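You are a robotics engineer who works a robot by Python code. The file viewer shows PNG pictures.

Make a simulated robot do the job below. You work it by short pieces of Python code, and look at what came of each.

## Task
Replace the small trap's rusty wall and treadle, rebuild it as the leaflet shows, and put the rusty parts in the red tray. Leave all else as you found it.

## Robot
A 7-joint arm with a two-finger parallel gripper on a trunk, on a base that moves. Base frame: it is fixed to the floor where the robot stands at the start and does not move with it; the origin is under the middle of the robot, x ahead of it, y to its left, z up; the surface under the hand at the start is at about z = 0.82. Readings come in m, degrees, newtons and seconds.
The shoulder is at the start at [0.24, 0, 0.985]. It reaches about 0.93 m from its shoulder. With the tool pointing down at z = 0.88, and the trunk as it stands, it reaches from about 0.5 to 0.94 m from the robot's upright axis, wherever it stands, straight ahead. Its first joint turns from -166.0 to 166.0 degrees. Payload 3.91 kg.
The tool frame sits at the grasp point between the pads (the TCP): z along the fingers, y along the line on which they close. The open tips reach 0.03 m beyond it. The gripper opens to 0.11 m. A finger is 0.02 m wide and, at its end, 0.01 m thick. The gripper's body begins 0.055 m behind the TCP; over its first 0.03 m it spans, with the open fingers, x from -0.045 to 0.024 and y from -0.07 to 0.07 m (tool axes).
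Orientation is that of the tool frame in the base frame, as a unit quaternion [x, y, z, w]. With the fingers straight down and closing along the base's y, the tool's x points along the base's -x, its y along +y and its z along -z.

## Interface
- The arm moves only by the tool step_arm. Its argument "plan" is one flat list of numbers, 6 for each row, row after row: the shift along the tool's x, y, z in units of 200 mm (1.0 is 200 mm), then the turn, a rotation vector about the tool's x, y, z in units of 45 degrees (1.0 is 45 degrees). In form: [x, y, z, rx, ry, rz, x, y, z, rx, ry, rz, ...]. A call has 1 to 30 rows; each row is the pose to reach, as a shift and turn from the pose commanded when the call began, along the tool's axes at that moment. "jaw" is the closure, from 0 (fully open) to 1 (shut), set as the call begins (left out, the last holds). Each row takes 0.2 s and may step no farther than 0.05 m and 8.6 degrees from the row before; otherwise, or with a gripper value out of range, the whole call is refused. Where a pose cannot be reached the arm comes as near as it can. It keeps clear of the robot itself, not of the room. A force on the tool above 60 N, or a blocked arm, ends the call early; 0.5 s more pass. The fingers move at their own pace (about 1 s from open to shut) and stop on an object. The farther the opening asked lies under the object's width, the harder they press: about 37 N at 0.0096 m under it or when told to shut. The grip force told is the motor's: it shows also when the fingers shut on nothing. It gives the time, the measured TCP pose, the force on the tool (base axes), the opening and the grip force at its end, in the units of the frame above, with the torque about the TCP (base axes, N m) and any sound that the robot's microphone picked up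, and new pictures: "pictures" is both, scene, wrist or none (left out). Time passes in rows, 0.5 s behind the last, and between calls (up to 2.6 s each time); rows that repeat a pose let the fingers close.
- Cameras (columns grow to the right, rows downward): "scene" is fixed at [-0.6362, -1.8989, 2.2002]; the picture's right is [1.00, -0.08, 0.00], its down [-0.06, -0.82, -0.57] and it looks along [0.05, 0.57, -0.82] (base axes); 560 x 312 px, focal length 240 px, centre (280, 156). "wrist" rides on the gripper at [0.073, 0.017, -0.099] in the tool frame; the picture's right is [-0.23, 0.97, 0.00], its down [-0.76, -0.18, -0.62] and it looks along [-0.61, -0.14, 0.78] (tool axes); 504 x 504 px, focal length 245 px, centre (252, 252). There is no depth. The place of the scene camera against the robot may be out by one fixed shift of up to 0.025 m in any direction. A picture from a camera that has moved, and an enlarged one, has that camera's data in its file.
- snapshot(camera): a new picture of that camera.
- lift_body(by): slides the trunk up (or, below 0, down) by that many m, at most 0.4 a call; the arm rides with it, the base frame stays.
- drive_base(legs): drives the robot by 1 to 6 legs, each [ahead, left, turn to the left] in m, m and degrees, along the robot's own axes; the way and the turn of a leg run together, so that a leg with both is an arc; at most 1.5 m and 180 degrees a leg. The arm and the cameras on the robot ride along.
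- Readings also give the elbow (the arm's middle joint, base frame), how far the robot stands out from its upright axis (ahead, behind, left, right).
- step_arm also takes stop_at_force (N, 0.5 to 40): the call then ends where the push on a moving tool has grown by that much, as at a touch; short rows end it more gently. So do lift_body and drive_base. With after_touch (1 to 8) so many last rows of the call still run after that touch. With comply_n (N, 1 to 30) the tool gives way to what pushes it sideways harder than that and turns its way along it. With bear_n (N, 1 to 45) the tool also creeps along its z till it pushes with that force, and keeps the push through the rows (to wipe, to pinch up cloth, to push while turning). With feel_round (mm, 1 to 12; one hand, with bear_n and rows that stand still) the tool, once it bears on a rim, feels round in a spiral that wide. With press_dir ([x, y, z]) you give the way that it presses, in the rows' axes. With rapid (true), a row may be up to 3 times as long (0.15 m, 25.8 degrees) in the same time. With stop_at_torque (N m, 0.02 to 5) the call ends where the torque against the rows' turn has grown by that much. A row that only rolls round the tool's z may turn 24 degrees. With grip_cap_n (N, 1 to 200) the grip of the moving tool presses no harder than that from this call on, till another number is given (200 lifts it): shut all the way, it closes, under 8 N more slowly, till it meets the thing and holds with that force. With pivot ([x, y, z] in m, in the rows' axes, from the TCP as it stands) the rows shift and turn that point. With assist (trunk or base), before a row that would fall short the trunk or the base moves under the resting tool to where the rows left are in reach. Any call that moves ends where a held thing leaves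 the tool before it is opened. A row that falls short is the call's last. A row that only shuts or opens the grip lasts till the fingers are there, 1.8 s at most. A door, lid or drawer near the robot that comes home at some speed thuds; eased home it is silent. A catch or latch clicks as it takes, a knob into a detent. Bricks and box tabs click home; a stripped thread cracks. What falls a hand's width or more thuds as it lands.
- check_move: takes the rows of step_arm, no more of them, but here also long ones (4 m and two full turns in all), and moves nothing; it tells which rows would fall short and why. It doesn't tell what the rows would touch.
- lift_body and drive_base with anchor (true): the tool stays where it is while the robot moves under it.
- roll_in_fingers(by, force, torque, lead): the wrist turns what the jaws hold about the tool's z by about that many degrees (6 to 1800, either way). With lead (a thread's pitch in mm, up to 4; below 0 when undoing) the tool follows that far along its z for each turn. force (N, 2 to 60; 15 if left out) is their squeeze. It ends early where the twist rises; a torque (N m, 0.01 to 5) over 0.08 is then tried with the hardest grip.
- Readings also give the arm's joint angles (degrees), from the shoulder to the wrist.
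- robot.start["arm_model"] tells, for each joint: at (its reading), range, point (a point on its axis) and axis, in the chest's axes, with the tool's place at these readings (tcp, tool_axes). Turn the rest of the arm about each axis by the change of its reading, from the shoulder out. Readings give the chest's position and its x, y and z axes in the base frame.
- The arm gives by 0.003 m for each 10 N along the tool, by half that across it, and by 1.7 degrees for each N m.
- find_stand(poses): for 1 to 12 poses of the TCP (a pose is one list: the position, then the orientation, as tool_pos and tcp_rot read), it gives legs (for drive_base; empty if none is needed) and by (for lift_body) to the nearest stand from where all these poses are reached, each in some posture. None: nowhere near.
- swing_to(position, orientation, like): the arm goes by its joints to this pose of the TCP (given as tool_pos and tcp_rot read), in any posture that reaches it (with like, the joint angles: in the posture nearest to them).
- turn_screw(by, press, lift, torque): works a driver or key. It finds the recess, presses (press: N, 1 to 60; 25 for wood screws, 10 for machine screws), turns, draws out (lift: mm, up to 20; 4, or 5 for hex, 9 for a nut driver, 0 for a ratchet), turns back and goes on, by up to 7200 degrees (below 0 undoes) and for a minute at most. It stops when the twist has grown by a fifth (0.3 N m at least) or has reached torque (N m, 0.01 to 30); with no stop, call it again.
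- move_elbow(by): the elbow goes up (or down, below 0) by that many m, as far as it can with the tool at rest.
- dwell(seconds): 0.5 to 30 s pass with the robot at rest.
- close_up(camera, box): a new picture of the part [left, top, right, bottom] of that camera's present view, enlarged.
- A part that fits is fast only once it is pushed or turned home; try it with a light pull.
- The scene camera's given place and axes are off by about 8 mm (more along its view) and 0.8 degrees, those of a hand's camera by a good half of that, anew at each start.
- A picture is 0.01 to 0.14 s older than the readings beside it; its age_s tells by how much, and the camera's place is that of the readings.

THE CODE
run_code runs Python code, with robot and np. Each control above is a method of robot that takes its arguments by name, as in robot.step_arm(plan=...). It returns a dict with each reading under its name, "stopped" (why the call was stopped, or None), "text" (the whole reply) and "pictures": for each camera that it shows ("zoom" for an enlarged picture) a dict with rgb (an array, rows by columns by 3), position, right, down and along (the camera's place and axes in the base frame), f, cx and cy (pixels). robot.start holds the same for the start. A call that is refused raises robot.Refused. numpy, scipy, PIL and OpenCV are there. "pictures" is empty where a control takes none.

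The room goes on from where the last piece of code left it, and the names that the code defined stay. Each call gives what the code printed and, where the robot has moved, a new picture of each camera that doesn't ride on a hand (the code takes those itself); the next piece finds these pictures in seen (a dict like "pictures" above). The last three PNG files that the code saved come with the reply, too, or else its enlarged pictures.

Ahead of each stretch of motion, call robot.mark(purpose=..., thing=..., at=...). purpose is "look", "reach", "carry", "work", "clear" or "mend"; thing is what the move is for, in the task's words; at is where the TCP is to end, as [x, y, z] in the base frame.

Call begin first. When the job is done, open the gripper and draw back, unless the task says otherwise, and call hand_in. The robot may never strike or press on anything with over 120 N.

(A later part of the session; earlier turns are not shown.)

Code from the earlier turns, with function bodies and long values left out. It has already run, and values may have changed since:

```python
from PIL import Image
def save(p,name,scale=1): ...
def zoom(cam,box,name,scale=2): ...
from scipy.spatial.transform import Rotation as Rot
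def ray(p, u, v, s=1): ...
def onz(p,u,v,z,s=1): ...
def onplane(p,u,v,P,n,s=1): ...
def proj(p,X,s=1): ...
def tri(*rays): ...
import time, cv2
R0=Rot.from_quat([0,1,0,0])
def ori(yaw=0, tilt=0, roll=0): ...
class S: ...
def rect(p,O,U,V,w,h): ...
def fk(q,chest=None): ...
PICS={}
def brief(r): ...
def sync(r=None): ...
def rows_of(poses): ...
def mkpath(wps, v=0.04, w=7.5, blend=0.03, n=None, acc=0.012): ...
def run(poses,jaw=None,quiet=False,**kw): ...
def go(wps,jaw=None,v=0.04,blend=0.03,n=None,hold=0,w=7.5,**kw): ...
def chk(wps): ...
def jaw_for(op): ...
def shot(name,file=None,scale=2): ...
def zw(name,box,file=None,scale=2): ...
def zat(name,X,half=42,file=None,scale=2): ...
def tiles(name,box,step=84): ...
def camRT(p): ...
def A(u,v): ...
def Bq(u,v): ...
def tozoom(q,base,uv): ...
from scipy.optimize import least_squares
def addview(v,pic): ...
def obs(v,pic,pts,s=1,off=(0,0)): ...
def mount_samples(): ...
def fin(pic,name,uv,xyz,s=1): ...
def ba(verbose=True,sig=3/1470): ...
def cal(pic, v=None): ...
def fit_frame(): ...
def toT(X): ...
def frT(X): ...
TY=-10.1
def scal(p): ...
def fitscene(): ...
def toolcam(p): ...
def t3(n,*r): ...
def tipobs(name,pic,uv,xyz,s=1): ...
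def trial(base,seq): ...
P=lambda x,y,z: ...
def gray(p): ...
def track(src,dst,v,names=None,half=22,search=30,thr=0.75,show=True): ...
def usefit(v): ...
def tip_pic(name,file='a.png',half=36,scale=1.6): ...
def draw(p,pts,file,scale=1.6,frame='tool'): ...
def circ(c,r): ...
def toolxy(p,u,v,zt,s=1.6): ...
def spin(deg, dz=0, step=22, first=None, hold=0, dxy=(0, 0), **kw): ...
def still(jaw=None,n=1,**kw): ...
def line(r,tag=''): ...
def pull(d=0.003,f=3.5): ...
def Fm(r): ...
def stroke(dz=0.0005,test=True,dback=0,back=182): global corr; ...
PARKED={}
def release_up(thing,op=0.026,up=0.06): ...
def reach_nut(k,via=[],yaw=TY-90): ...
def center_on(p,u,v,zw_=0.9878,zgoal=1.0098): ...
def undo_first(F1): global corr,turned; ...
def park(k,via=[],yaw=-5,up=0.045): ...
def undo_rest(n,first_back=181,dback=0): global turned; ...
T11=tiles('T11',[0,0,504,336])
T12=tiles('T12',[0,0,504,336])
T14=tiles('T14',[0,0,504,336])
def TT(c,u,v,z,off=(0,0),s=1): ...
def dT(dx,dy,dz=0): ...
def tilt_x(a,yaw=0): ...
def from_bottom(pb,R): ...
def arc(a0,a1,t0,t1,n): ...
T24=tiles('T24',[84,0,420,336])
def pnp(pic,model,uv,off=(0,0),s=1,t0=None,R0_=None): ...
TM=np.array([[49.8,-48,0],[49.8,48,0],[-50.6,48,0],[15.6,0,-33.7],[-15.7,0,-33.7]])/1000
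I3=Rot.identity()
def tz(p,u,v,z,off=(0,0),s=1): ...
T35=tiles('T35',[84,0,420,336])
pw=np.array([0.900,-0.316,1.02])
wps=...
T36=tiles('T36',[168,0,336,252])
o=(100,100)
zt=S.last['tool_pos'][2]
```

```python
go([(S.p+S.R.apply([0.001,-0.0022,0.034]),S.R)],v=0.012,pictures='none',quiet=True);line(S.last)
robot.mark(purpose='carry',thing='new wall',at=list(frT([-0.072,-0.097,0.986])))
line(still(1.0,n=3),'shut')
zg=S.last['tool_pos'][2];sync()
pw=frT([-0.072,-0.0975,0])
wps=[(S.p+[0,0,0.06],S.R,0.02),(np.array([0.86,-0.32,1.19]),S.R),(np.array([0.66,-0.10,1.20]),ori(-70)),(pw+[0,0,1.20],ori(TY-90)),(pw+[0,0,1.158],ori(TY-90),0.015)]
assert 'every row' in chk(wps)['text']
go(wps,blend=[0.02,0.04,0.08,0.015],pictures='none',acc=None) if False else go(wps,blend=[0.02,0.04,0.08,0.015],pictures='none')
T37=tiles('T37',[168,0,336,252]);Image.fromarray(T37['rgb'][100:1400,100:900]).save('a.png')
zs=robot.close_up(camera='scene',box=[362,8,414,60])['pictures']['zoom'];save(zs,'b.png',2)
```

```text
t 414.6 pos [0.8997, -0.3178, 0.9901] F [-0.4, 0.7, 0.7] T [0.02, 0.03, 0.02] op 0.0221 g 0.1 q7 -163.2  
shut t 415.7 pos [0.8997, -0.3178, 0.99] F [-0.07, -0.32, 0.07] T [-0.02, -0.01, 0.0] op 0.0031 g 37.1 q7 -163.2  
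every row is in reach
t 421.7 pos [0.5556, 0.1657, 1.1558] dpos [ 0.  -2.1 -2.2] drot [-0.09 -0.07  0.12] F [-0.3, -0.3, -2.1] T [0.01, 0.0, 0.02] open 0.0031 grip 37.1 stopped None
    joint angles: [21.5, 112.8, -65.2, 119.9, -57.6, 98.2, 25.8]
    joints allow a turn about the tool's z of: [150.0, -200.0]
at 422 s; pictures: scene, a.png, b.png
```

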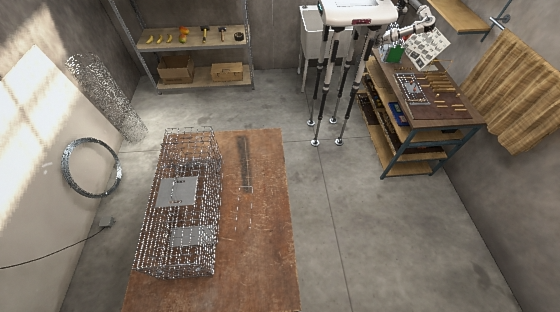

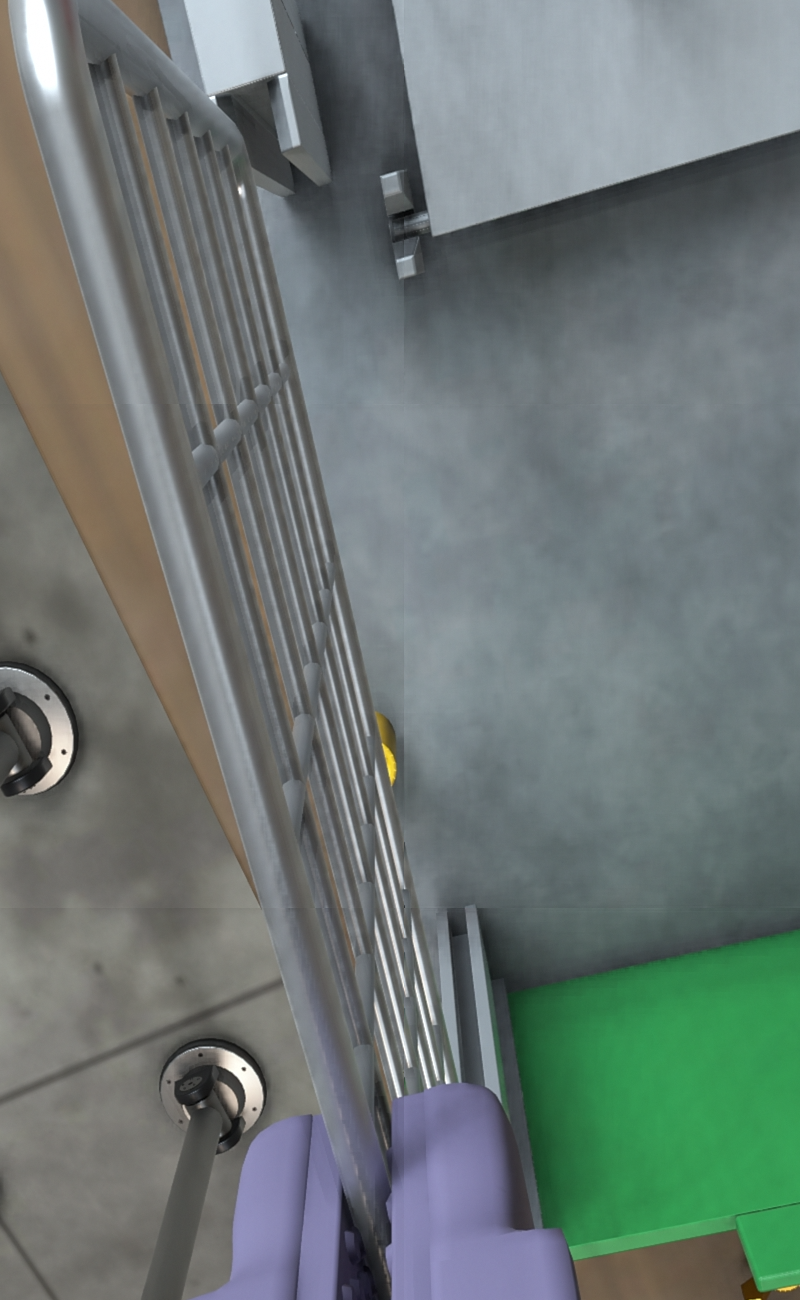

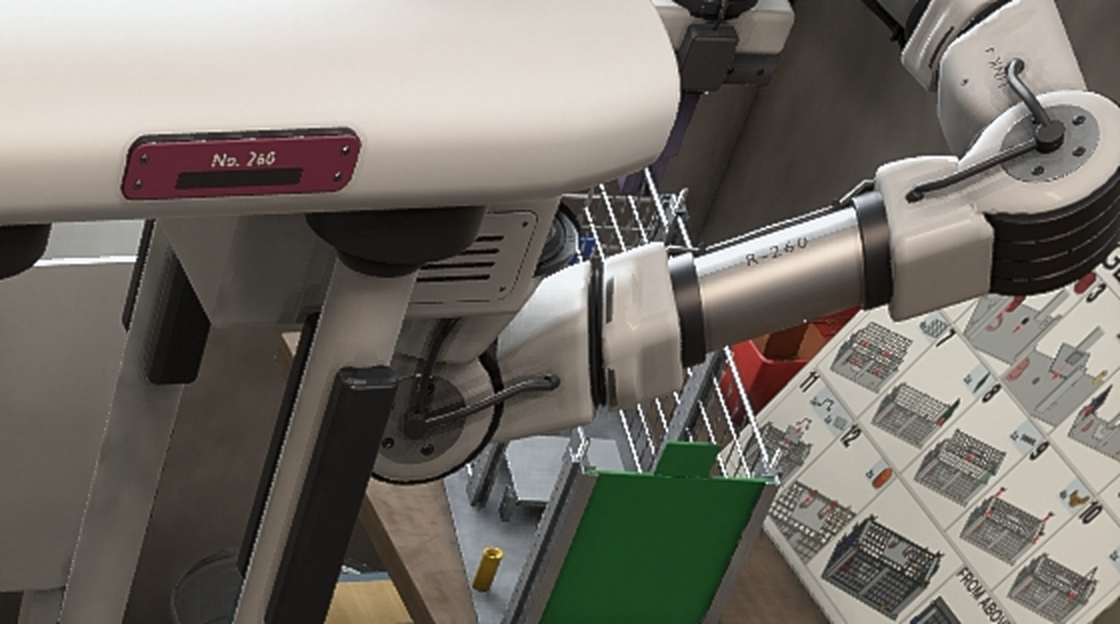

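```python
o=(100,100);zt=S.last['tool_pos'][2]
print('w1',[tz(T37,*uv,0.014+0.0245*(k+1),o).round(1) for k,uv in enumerate([(205,465),(226,434),(246,411),(262,393),(277,380)])])
print('bottom',[tz(T37,*uv,0.161,o).round(1) for uv in [(238,160),(291,368),(339,565),(379,735),(451,1080)]])
print('top',[tz(T37,*uv,0.014,o).round(1) for uv in [(45,40),(168,480),(270,850),(345,1150)]])
print('mid post',[tz(T37,*uv,zt-0.971,o).round(1) for uv in [(209,96),(283,73),(277,77),(300,148)]])
print('mid post foot',[tz(T37,*uv,zt-0.822,o).round(1) for uv in [(330,182),(294,192)]])
print('corner post foot',[tz(T37,*uv,zt-0.822,o).round(1) for uv in [(440,911),(449,910),(466,907),(477,906)]])
print('brk',[tz(T37,*uv,zt-0.844,o).round(1) for uv in [(393,187),(408,267)]])
print(toT(S.last['tool_pos'])*1000,(Rot.from_quat(S.last['tcp_rot'])*ori(TY-90).inv()).as_rotvec(degrees=True))
```

```text
w1 [array([62.2, -0.4, 38.5]), array([62.3, -0.8, 63. ]), array([62.3, -0.8, 87.5]), array([ 62.3,  -0.7, 112. ]), array([ 62.1,  -0.4, 136.5])]
bottom [array([ 85.6,  -0.5, 161. ]), array([ 62. ,   0.2, 161. ]), array([ 36.4,   0.6, 161. ]), array([ 11.1,   0.8, 161. ]), array([-52. ,  -0.3, 161. ])]
top [array([85.3,  0.1, 14. ]), array([63.7,  0.1, 14. ]), array([39.5, -0.1, 14. ]), array([13.9, -0.9, 14. ])]
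mid post [array([ 94.6,  -4.1, 184.8]), array([ 94.5,   6.9, 184.8]), array([ 94.3,   6. , 184.8]), array([ 86.1,   7.1, 184.8])]
mid post foot [array([ 86.4,   7.1, 333.8]), array([ 86.6,  -1.2, 333.8])]
corner post foot [array([-80.8,  -3.6, 333.8]), array([-81.1,  -0.9, 333.8]), array([-81.4,   4.1, 333.8]), array([-81.8,   7.3, 333.8])]
brk [array([ 81.8,  20.6, 311.8]), array([ 67.9,  20.7, 311.8])]
[ -71.5848  -99.5901 1155.8   ] [-0.0878 -0.0736  0.1219]
at 422 s; pictures: none, as the robot has not moved
```

```python
p1=S.p+S.R.apply([0.0035,0.0018,0.003])
r=go([(p1,S.R),(p1+[0,0,-0.013],S.R)],n=5,blend=0.002,stop_at_force=3,pictures='none')
T38=tiles('T38',[168,0,336,252]);Image.fromarray(T38['rgb'][50:550,100:600]).resize((1000,1000),Image.LANCZOS).save('a.png')
```

```text
t 423.1 pos [0.559, 0.1707, 1.1409] dpos [ 1.1 -0.3 -1.1] drot [-0.09 -0.07  0.12] F [-0.7, 0.3, -1.9] T [-0.01, -0.01, 0.01] open 0.0031 grip 37.1 stopped None
    joint angles: [21.2, 111.9, -67.3, 120.8, -59.4, 96.8, 25.8]
    joints allow a turn about the tool's z of: [150.0, -200.0]
at 423 s; pictures: scene, a.png
```

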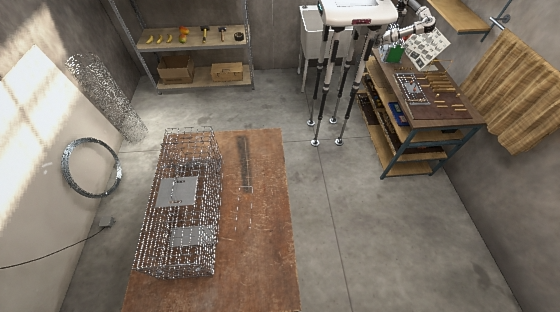

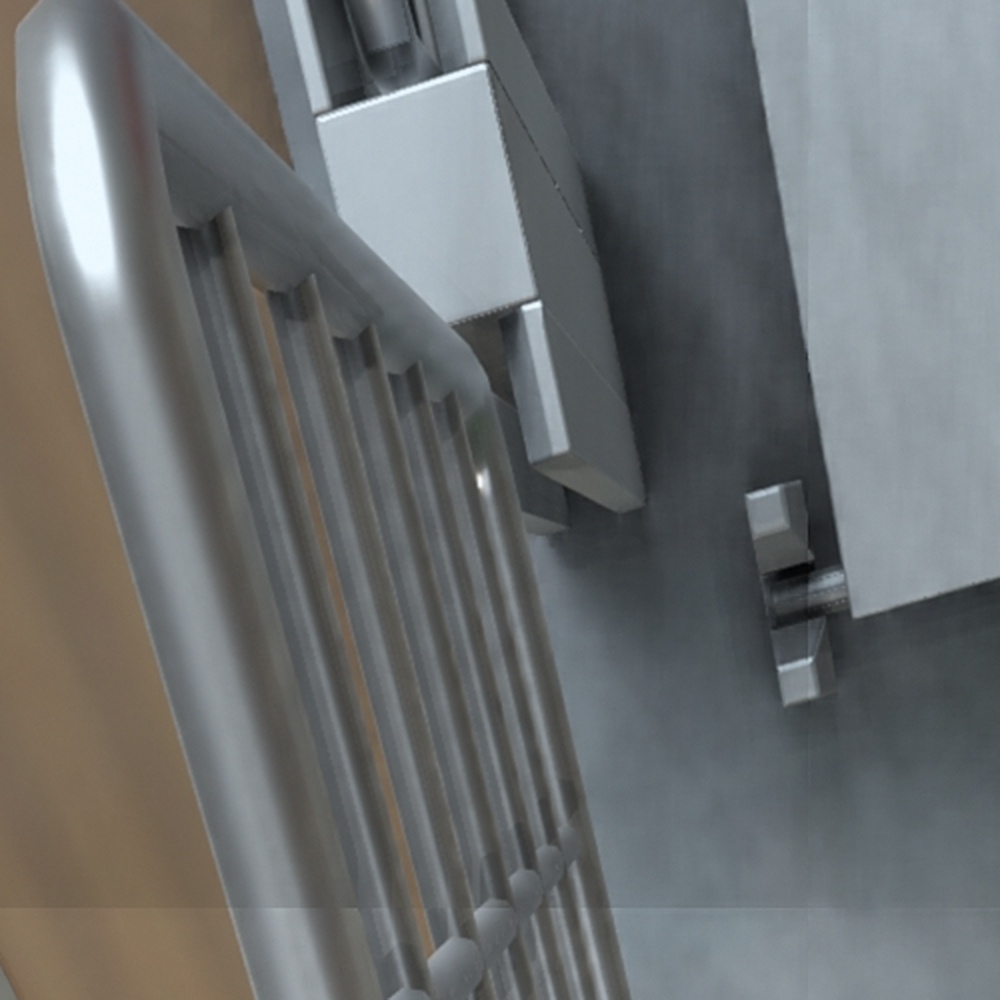

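```python
zt=S.last['tool_pos'][2]
def tz2(p,u,v,z,off,s): return onz(toolcam(p),u/s+off[0],v/s+off[1],z)*1000
print([tz2(T38,*uv,zt-0.971,(100,50),2).round(1) for uv in [(315,117),(487,62),(538,298)]])
robot.mark(purpose='work',thing='new wall',at=list(frT([-0.072,-0.097,0.984])))
z0=S.p[2]
r=go([(S.p+[0,0,-0.035],S.R)],n=8,stop_at_force=5,comply_n=2,pictures='none')
shot('W39','a.png',1.6)
```

```text
[array([103.2,  -7. , 169.9]), array([103.1,   4.9, 169.9]), array([ 91.2,   4.9, 169.9])]
t 425.3 pos [0.5585, 0.1702, 1.1053] dpos [ 0.6 -0.8 -1.7] drot [-0.09 -0.07  0.12] F [0.3, 0.7, -1.6] T [-0.01, -0.01, 0.0] open 0.0031 grip 36.8 stopped None
    joint angles: [21.2, 109.9, -71.2, 123.9, -63.0, 93.7, 26.7]
    joints allow a turn about the tool's z of: [150.0, -200.0]
at 425 s; pictures: scene, a.png
```

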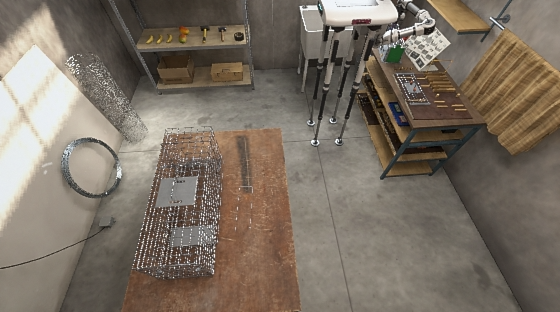

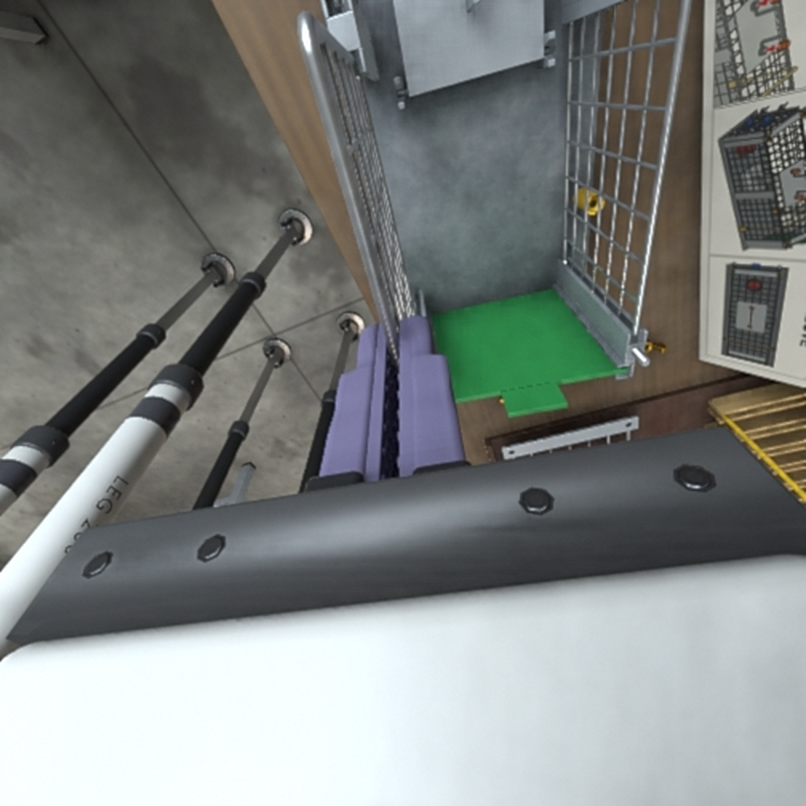

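```python
r=go([(S.p+[0,0,-0.128],S.R)],n=20,stop_at_force=7,comply_n=2,pictures='none')
T40=tiles('T40',[168,0,336,252]);Image.fromarray(T40['rgb'][0:1300,0:900]).save('a.png')
zs=robot.close_up(camera='scene',box=[372,22,424,74])['pictures']['zoom'];save(zs,'b.png',2)
```

```text
t 431.2 pos [0.5573, 0.1691, 0.9851] dpos [-0.6 -1.9  6.1] drot [-0.01 -0.16  0.03] F [-0.4, -0.2, 1.0] T [0.05, -0.01, -0.02] open 0.0031 grip 37.2 stopped stopped in row 19: the force on the tool changed by as much as was asked; the commanded pose now lies on the row's line, as far along as the tool got
    joint angles: [20.0, 103.3, -87.2, 130.7, -78.1, 83.5, 30.4]
    joints allow a turn about the tool's z of: [140.0, -200.0]
    stopped in row 19: the force on the tool changed by as much as was asked; the commanded pose now lies on the row's line, as far along as the tool got
at 431 s; pictures: scene, a.png, b.png
```

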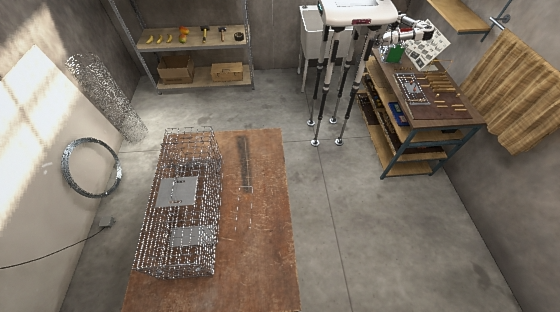

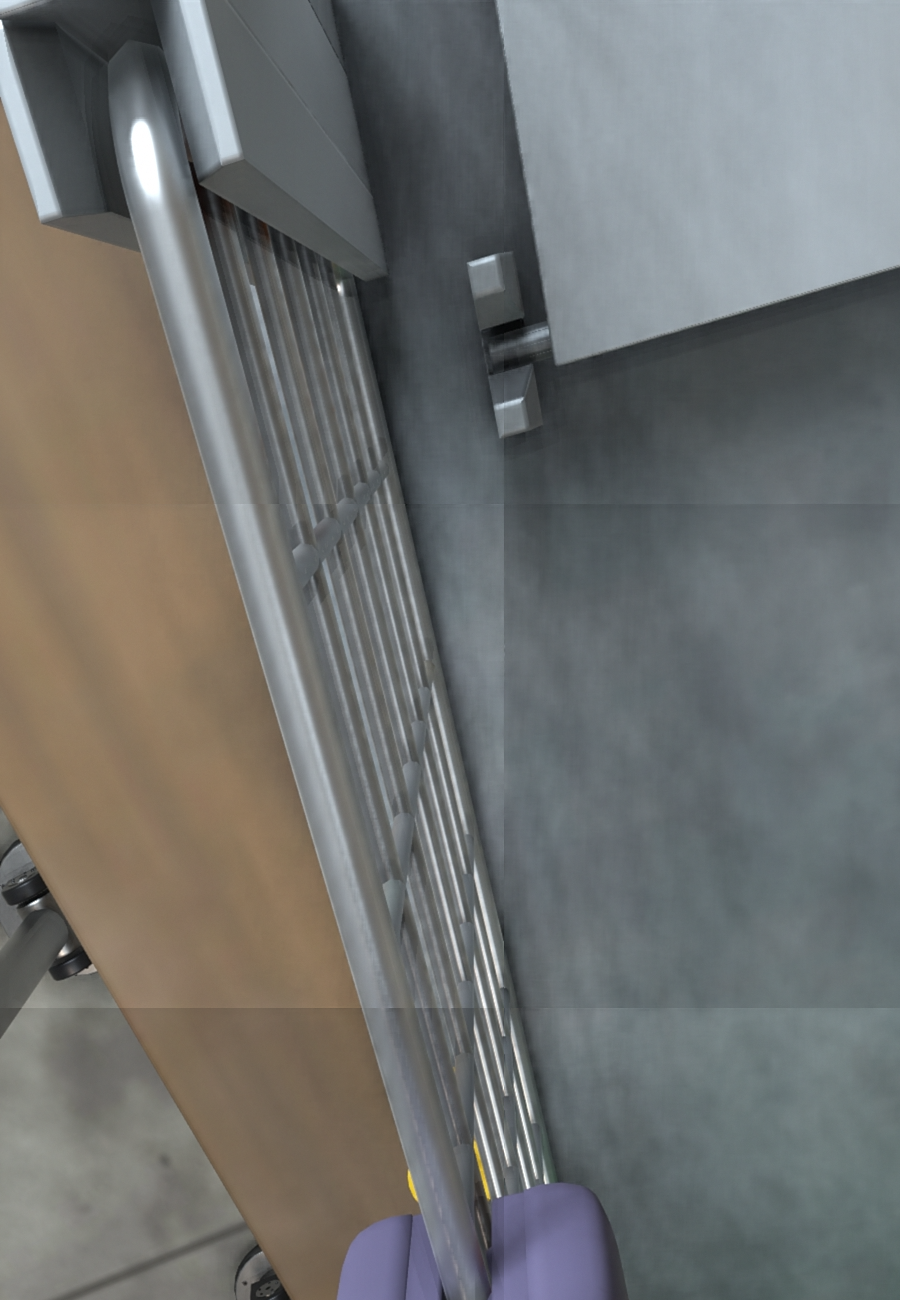

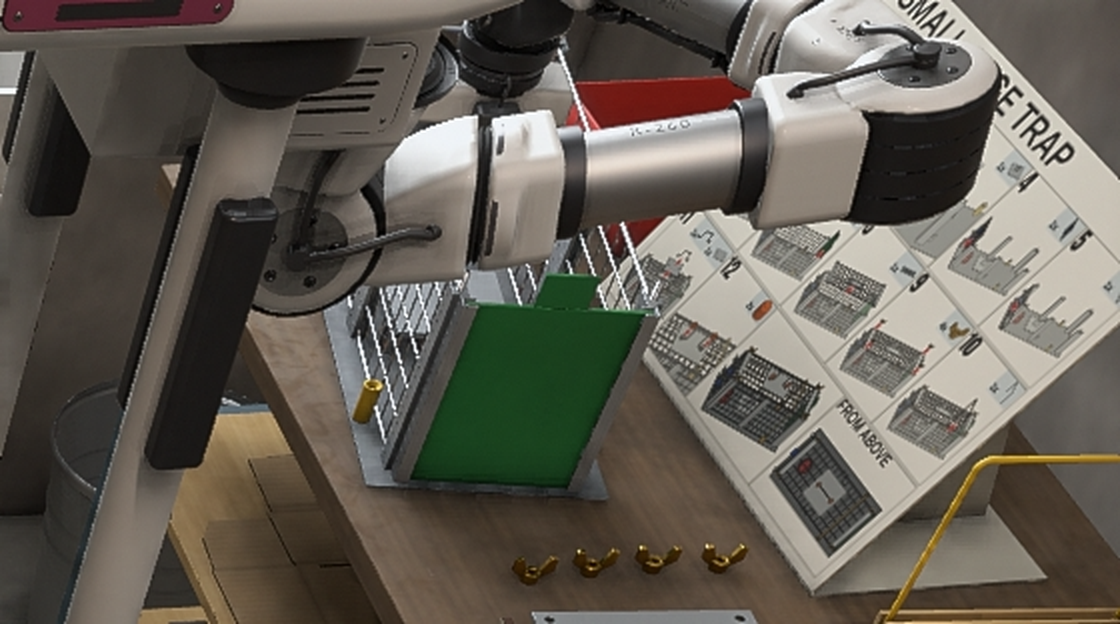

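```python
robot.mark(purpose='clear',thing='new wall',at=[0.575,0.03,1.06])
still(jaw_for(0.026))
go([(S.p+[0,0,0.06],S.R,0.025),(np.array([0.575,0.04,1.065]),ori(-98))],blend=0.025,pictures='none',quiet=True);line(S.last)
shot('W41','b.png',1.4)
zat('corner',frT([-0.072,-0.185,0.972]),30,'a.png',1.6)
```

```text
t 434.2 pos [0.5757, 0.0404, 1.0649] F [-0.5, -0.1, -0.8] T [-0.02, 0.0, 0.0] op 0.0258 g 0.1 q7 13.2
at 434 s; pictures: scene, b.png, a.png
```

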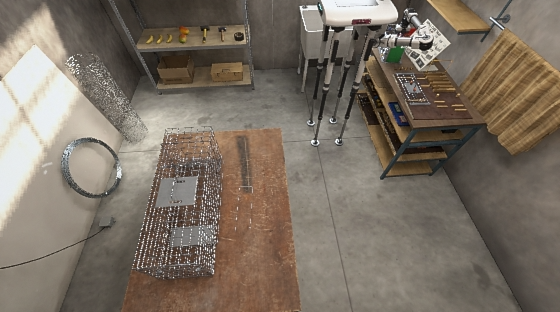

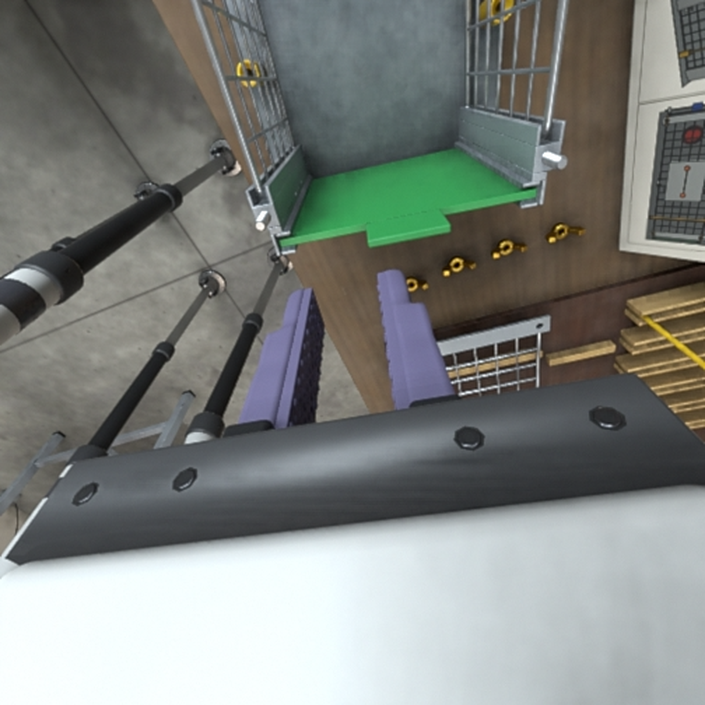

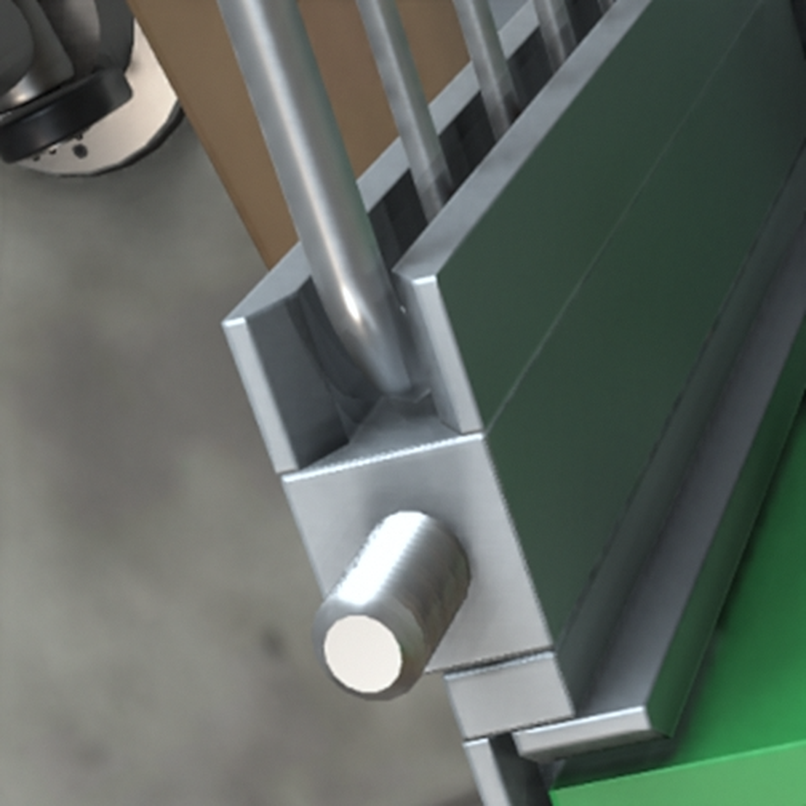

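```python
pg=np.array([0.6358,-0.358,0.9095])
robot.mark(purpose='reach',thing='roof',at=list(pg))
wps=[(np.array([0.63,-0.33,1.03]),ori(-93.7)),(pg+[0,0,0.06],ori(-93.7)),(pg,ori(-93.7),0.018)]
go(wps,blend=[0.06,0.02],pictures='none')
T42=tiles('T42',[84,0,420,336])
# roof landmarks in the tool, from the seated reference
Image.fromarray(T12['rgb'][0:1700,400:2400]).resize((1200,1020),Image.LANCZOS).save('a.png')
save(PICS['T42_base'],'b.png',1.4)
```

```text
t 437.9 pos [0.6364, -0.3575, 0.9095] dpos [0.6 0.5 0. ] drot [ 0.01  0.32 -0.11] F [0.0, 0.1, 0.4] T [0.02, -0.02, -0.03] open 0.0258 grip 0.0 stopped None
    joint angles: [98.8, 88.0, -92.9, 119.6, -93.1, 88.8, -65.3]
    joints allow a turn about the tool's z of: [240.0, -100.0]
at 438 s; pictures: scene, a.png, b.png
```

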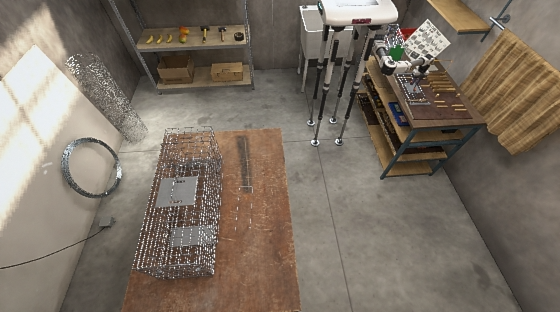

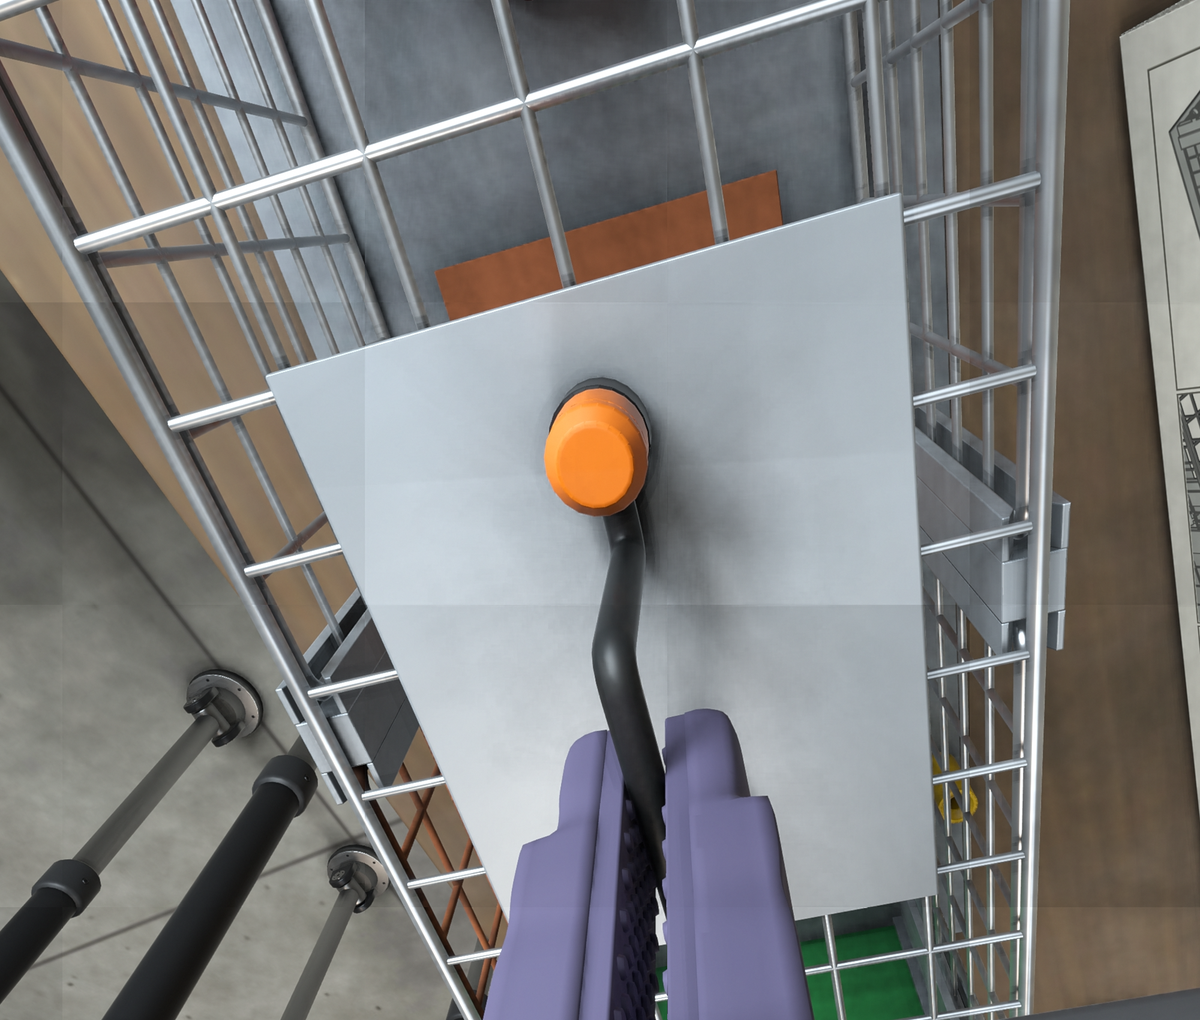

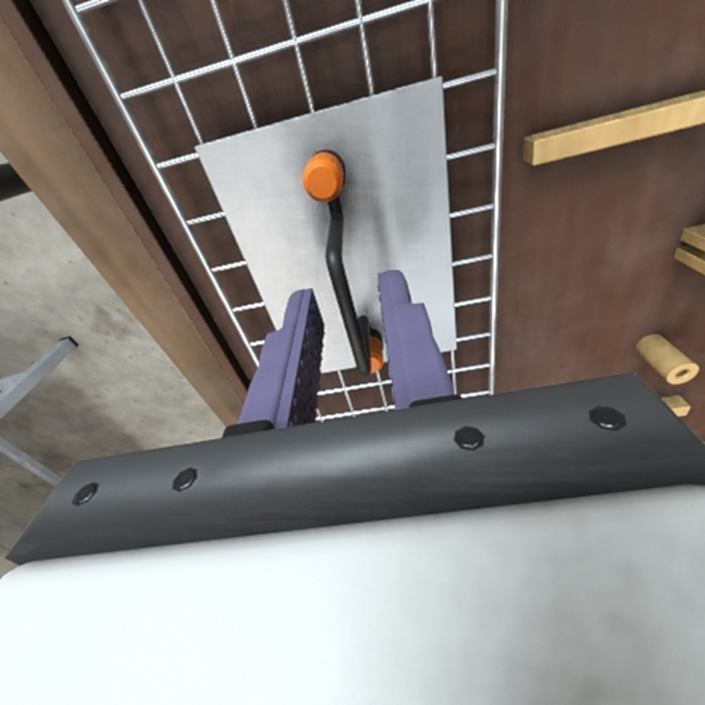

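```python
robot.mark(purpose='carry',thing='roof',at=list(frT([0,0.0005,1.043])))
line(still(1.0,n=3),'shut')
ph=frT([0.0008,0.0008,1.069])
wps=[(S.p+[0,0,0.06],S.R,0.02),(np.array([0.636,-0.31,1.125]),ori(-94),0.035),(ph+[0,0,0.055],ori(TY-90),0.035),(ph,ori(TY-90),0.012)]
go(wps,blend=[0.02,0.06,0.025],pictures='none',hold=1)
T43=tiles('T43',[0,0,504,336])
a=Image.fromarray(T43['rgb'][0:1500,700:2700]).resize((1000,750),Image.LANCZOS);b=Image.fromarray(T14['rgb'][0:1500,700:2700]).resize((1000,750),Image.LANCZOS)
m=Image.new('RGB',(1000,1500));m.paste(a,(0,0));m.paste(b,(0,750));m.save('a.png')
```

```text
shut t 439.1 pos [0.6363, -0.3575, 0.9096] F [-0.24, -0.04, 0.07] T [0.0, 0.02, 0.01] op 0.0045 g 36.7 q7 -65.3  
t 445.5 pos [0.6462, 0.2534, 1.0762] dpos [ 1.7  1.6 -1. ] drot [-0.06  0.25  0.28] F [-0.6, 0.2, -5.2] T [0.02, -0.01, 0.01] open 0.0045 grip 37.1 stopped None
    joint angles: [8.7, 109.6, -84.4, 103.2, -69.5, 90.7, 15.5]
    joints allow a turn about the tool's z of: [160.0, -190.0]
t 446.3 pos [0.6452, 0.2527, 1.0684] dpos [ 0.7  0.9 -0.6] drot [0.1  0.24 0.28] F [0.0, 0.9, -5.2] T [0.0, -0.02, 0.01] open 0.0045 grip 37.0 stopped None
    joint angles: [8.9, 109.0, -85.0, 104.0, -70.2, 89.9, 15.8]
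    joints allow a turn about the tool's z of: [160.0, -190.0]
at 446 s; pictures: scene, a.png
```

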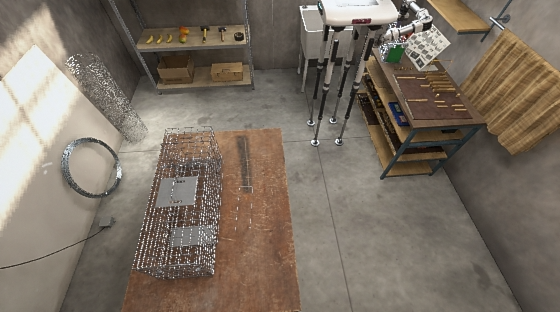

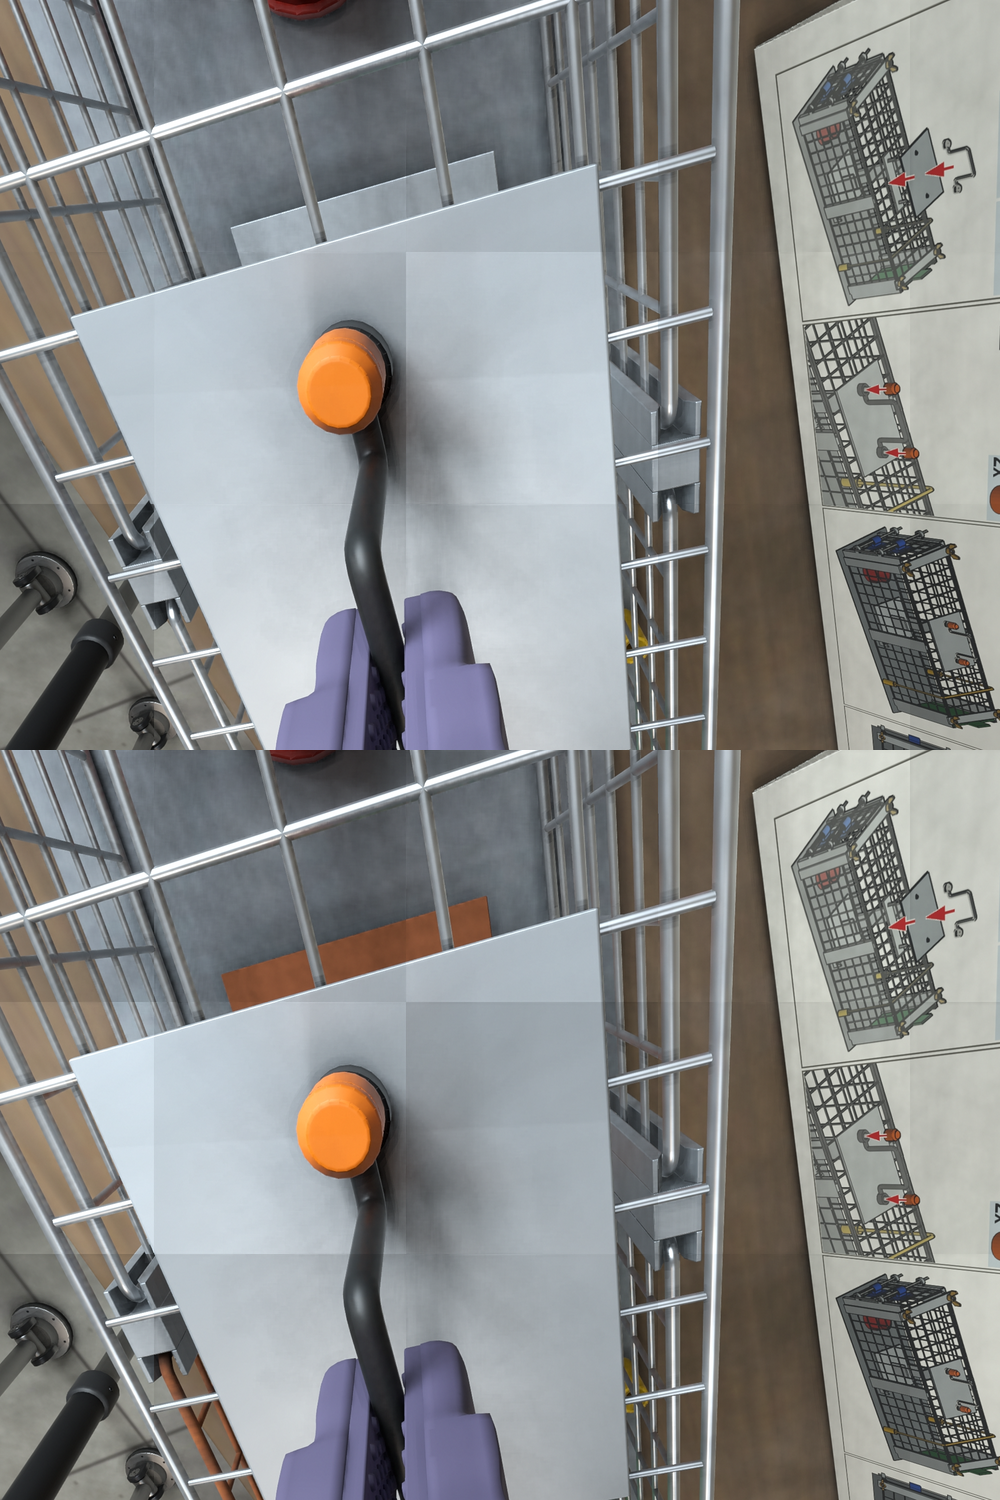

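```python
def match(src,sc_,dst,dc,X,n=(0,0,1),half=20,search=30):
    n=np.array(n,float);u,w=proj(dc,X);m=half+search;H,Wd=dst['rgb'].shape[:2]
    if not(m<u<Wd-m-1 and m<w<H-m-1): return None
    gu,gv=np.meshgrid(np.arange(-half,half+1)+u,np.arange(-half,half+1)+w)
    d=dc['along']+((gu-dc['cx'])/dc['f'])[...,None]*dc['right']+((gv-dc['cy'])/dc['f'])[...,None]*dc['down']
    Pw=dc['position']+d*(((X-dc['position'])@n)/(d@n))[...,None]
    uv=proj(sc_,Pw).astype(np.float32)-0.5
    tp=cv2.remap(gray(src),uv[...,0],uv[...,1],cv2.INTER_LINEAR)
    ui,wi=int(u),int(w);res=cv2.matchTemplate(gray(dst)[wi-m:wi+m+1,ui-m:ui+m+1],tp,cv2.TM_CCOEFF_NORMED)
    _,mx,_,(x,y)=cv2.minMaxLoc(res)
    if mx<0.7 or not(0<x<2*search and 0<y<2*search): return None
    dx=0.5*(res[y,x-1]-res[y,x+1])/(res[y,x-1]-2*mx+res[y,x+1]);dy=0.5*(res[y-1,x]-res[y+1,x])/(res[y-1,x]-2*mx+res[y+1,x])
    return np.array([ui+0.5+x-search+dx,wi+0.5+y-search+dy])
def fitpose(cam,Xs,uvs,c0):
    # rigid motion of the points (about c0) that best explains uvs in cam
    Xs=np.array(Xs);uvs=np.array(uvs)
    def f(x): return np.r_[(proj(cam,c0+x[:3]+Rot.from_rotvec(x[3:]).apply(Xs-c0))-uvs).ravel(),x[3:]/0.01,x[:3]/0.005]
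    s=least_squares(f,np.zeros(6),x_scale=1e-3,loss='soft_l1');print('   n',len(Xs),'res',np.abs(s.fun[:-6]).max().round(1),np.abs(s.fun[:-6]).mean().round(2))
    return s.x[:3],Rot.from_rotvec(s.x[3:])
c14=cal(T14,'_');nL=np.cross([0.5,0,0.866],[0.02,1,0]);nL/=np.linalg.norm(nL)
M=lambda u,v:(2*u+700,2*(v-750))
STAT=[(onz(c14,*M(*uv),0.971),(0,0,1),12) for uv in [(655,1234),(702,1147),(700,1262),(657,1160),(106,1290),(137,1357),(145,1377),(665,1262)]]
STAT+=[(onplane(c14,*M(*uv),S.X['leaf_br'],nL),nL,22) for uv in [(753,794),(776,820),(792,866),(850,1048),(803,1068),(823,1262),(836,1303),(893,795),(900,925),(893,1137),(955,1300),(885,1200),(870,1440)]]
t14=toolcam(T14)
ROOFP=[(onz(t14,*M(*uv),0.0665),14) for uv in [(23,917),(149,875),(281,833),(421,783)]]+[(onz(t14,*M(*uv),0.0622),14) for uv in [(70,1060),(597,909),(628,1495)]]+[(onz(t14,*M(*uv),0.0665),14) for uv in [(712,1058),(708,1190),(706,1298),(55,1222),(108,1323)]]
def roof_world(Tp):
    c=cal(Tp,'_');Xs=[];uv=[]
    for X,n,h in STAT:
        m=match(T14,c14,Tp,c,X,n,h)
        if m is not None: Xs.append(X);uv.append(m)
    c0=frT([0,0,0.976]);dt,dR=fitpose(c,Xs,uv,c0)   # world seen as moved by (dt,dR)
    tc=toolcam(Tp);Xs=[];uv=[]
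    for X,h in ROOFP:
        m=match(T14,t14,Tp,tc,X,(0,0,1),h)
        if m is not None: Xs.append(X);uv.append(m)
    r0=np.array([0,0,0.0665]);rt,rR=fitpose(tc,Xs,uv,r0)
    Rc=np.array([c['right'],c['down'],c['along']]).T;tR=Rot.from_matrix(Rc)*S.mR.inv();tp=c['position']-tR.apply(S.mp)
    out=[]
    for h in [(0.194,-0.072),(0.194,0.072),(-0.194,-0.072),(-0.194,0.072)]:
        Xw=tp+tR.apply(r0+rt+rR.apply([h[0],h[1],0]))
        out.append(toT(c0+dR.inv().apply(Xw-c0-dt)))
    return np.array(out)*1000
H12=roof_world(T12);H14=roof_world(T14);H43=roof_world(T43)
print(H12.round(1));print((H14-H12).round(1));print((H43-H12).round(1))
```

```text
n 19 res 10.8 1.13
   n 12 res 0.4 0.14
   n 21 res 0.5 0.12
   n 12 res 0.3 0.15
   n 20 res 0.9 0.13
   n 12 res 0.5 0.16
[[ -71.7  194.8  978.1]
 [  72.3  194.9  975.1]
 [ -71.4 -193.2  978.1]
 [  72.5 -193.1  975.1]]
[[ 0.7  1.1 19.8]
 [ 0.7  1.  23.3]
 [ 0.3  1.1 19.9]
 [ 0.3  1.  23.4]]
[[-0.6  0.4 23.3]
 [-0.5  1.3 26.3]
 [ 1.8  0.4 22.2]
 [ 1.9  1.3 25.2]]
at 446 s; pictures: none, as the robot has not moved
```

```python
robot.mark(purpose='work',thing='roof',at=list(frT([0,0.0005,1.043])))
R1=Rot.from_euler('z',-0.37,degrees=True)*S.R;p1=S.p+dT(-0.0005,-0.0007,-0.005)
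r=go([(p1,R1),(p1+[0,0,-0.027],R1)],n=12,blend=0.002,stop_at_force=6,pictures='none')
T44=tiles('T44',[84,0,504,336])
H44=roof_world(T44);print((H44-H12).round(1));print((H44-H14).round(1))
zs=robot.close_up(camera='scene',box=[372,22,424,74])['pictures']['zoom'];save(zs,'a.png',2)
```

```text
t 449.0 pos [0.6433, 0.2526, 1.0432] dpos [-0.6  1.4  6.2] drot [0.09 0.07 0.08] F [0.5, 1.4, -1.1] T [-0.03, -0.03, -0.02] open 0.0045 grip 36.3 stopped stopped in row 11: the force on the tool changed by as much as was asked; the commanded pose now lies on the row's line, as far along as the tool got
    joint angles: [8.7, 107.5, -87.3, 105.2, -72.2, 87.9, 17.1]
    joints allow a turn about the tool's z of: [160.0, -190.0]
    stopped in row 11: the force on the tool changed by as much as was asked; the commanded pose now lies on the row's line, as far along as the tool got
   n 19 res 14.8 0.85
   n 12 res 5.7 0.43
[[ 0.2  1.2  0. ]
 [ 0.2  1.   0.1]
 [-0.5  1.2 -0.2]
 [-0.5  1.  -0.1]]
[[ -0.4   0.1 -19.8]
 [ -0.5   0.  -23.2]
 [ -0.7   0.1 -20.1]
 [ -0.8   0.  -23.5]]
at 449 s; pictures: scene, a.png
```

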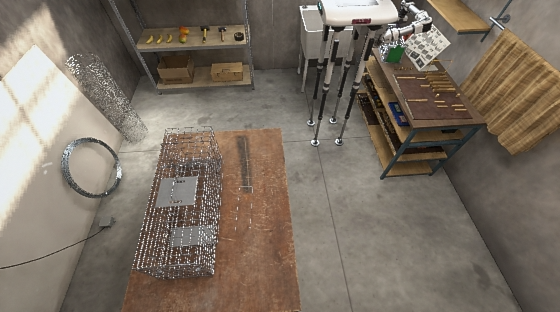

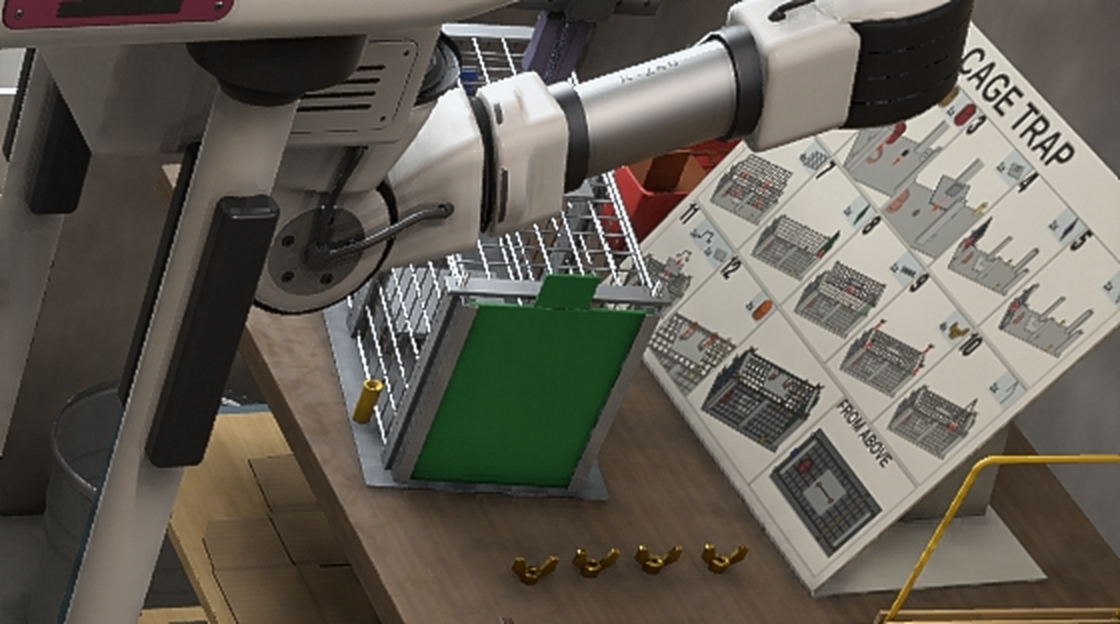

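```python
STAT_all=STAT
STAT=[s for i,s in enumerate(STAT_all) if i not in (4,5,6,7,3)]
H11=roof_world(T11);H44=roof_world(T44);print(H11.round(1));print((H44-H11).round(1))
```

```text
n 15 res 1.0 0.28
   n 12 res 0.9 0.19
   n 15 res 1.2 0.31
   n 12 res 5.7 0.43
[[ -71.8  194.7  978. ]
 [  72.2  194.9  975. ]
 [ -71.3 -193.3  977.9]
 [  72.6 -193.1  974.9]]
[[ 0.1  1.1  0.1]
 [ 0.1  0.9  0.1]
 [-0.4  1.1 -0.1]
 [-0.4  0.9 -0.1]]
at 449 s; pictures: none, as the robot has not moved
```

```python
run([(S.p+dT(0.0001,-0.0006,0.0006),S.R),(S.p+dT(0.0002,-0.0012,0.0004),S.R),(S.p+dT(0.0002,-0.0012,-0.0003),S.R)],pictures='none')
robot.mark(purpose='clear',thing='roof',at=list(S.p+[0,0,0.06]))
still(jaw_for(0.026))
T45=tiles('T45',[84,0,504,336]);H45=roof_world(T45);print((H45-H11).round(1))
print({k:(v[0],(v[1]*R0.inv()).as_euler('xyz',degrees=True).round(1)) for k,v in PARKED.items()})
c=cal(PICS['W41'],'_')
print([onz(c,*uv,0.826,1.4) for uv in [(560,232),(505,248),(457,266),(412,285)]])
```

```text
t 450.0 pos [0.6438, 0.2513, 1.0436] dpos [ 0.5 -0.1  0.7] drot [0. 0. 0.] F [0.9, -0.1, -2.6] T [-0.06, -0.01, 0.0] open 0.0045 grip 36.7 stopped None
    joint angles: [9.0, 107.6, -87.2, 105.5, -72.2, 87.9, 17.0]
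    joints allow a turn about the tool's z of: [160.0, -190.0]
   n 14 res 1.1 0.27
   n 12 res 2.4 0.29
[[ 0.5 -0.5 -0.1]
 [ 0.5 -0.6 -0.1]
 [ 0.2 -0.5  0.1]
 [ 0.2 -0.6  0.1]]
{'FR': (array([ 0.752 , -0.0728,  0.8524]), array([ 0.1,  0. , -5. ])), 'NR': (array([ 0.5993, -0.0751,  0.852 ]), array([ -0.3,  -0.3, -24.7])), 'NL': (array([ 0.6499, -0.0703,  0.8524]), array([  0.4,  -0.1, -16.1])), 'FL': (array([ 0.7003, -0.0694,  0.8521]), array([-0.2,  0.1, -7.2]))}
[array([ 0.751 , -0.0728,  0.826 ]), array([ 0.6989, -0.0699,  0.826 ]), array([ 0.65  , -0.0717,  0.826 ]), array([ 0.6004, -0.0759,  0.826 ])]
at 451 s; pictures: scene, 972_zoom.png, 973_zoom.png, 974_zoom.png
```

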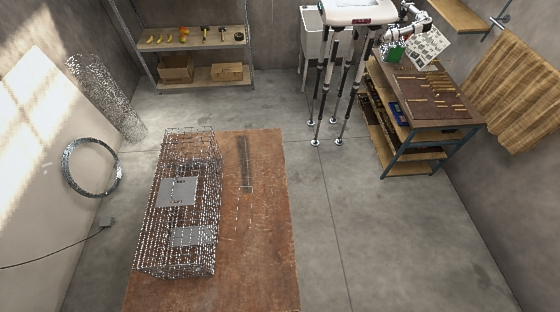

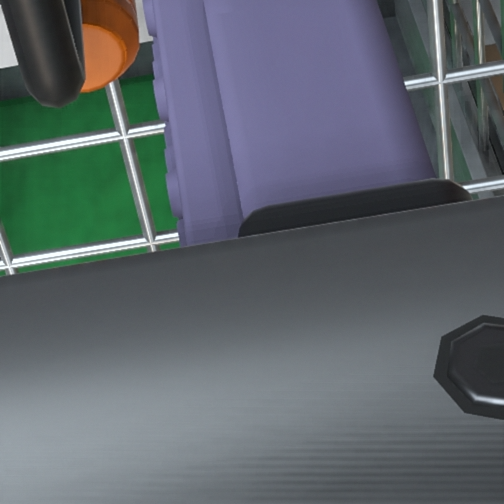

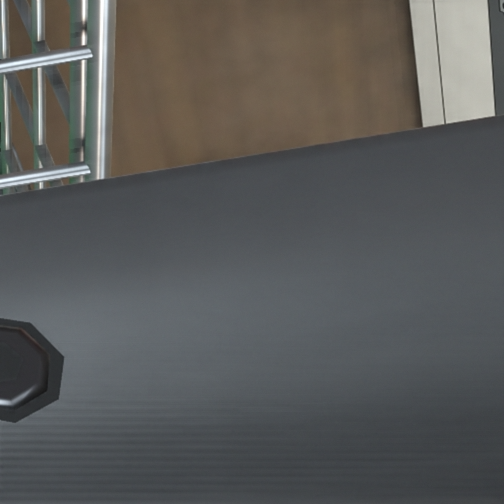

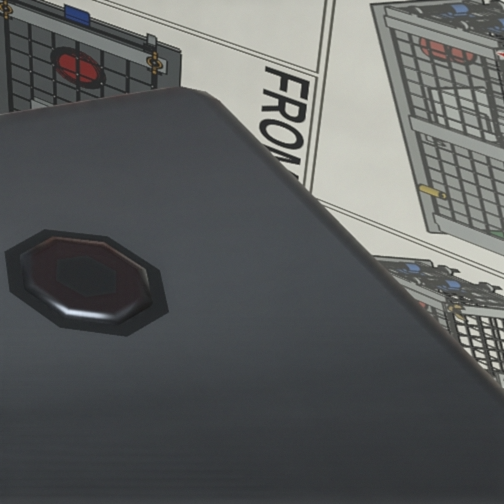

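```python
WINGS={'FR':-7,'NR':-3,'NL':-4,'FL':-9}
def reach_parked(k,via,th=14):
    x,y=PARKED[k][0][:2];R=ori(WINGS[k]-th)
    robot.mark(purpose='reach',thing='wing nut',at=[x,y,0.852])
    wps=via+[(np.array([x,y,1.04]),R),(np.array([x,y,0.862]),R,0.03)]
    assert 'every row' in chk(wps)['text']
    go(wps,jaw=jaw_for(0.028),blend=[0.025]+[0.06]*(len(via)-1)+[0.04],pictures='none',w=8,quiet=True);line(S.last)
    p=tip_pic('pk'+k,None,half=42);zt=S.last['tool_pos'][2]-0.8275
    draw(p,[[0,0,zt],circ([0,0,zt],0.007)],'a.png');return p
p=reach_parked('FR',[(S.p+[0,0,0.06],S.R,0.025),(np.array([0.73,0.0,1.10]),ori(-35))])
```

```text
every row is in reach
 t 455.7 pos [0.7512, -0.0735, 0.8626] F [-0.5, 0.5, -0.2] T [0.01, 0.03, -0.04] op 0.0286 g 0.0 q7 -98.9
at 456 s; pictures: scene, a.png
```

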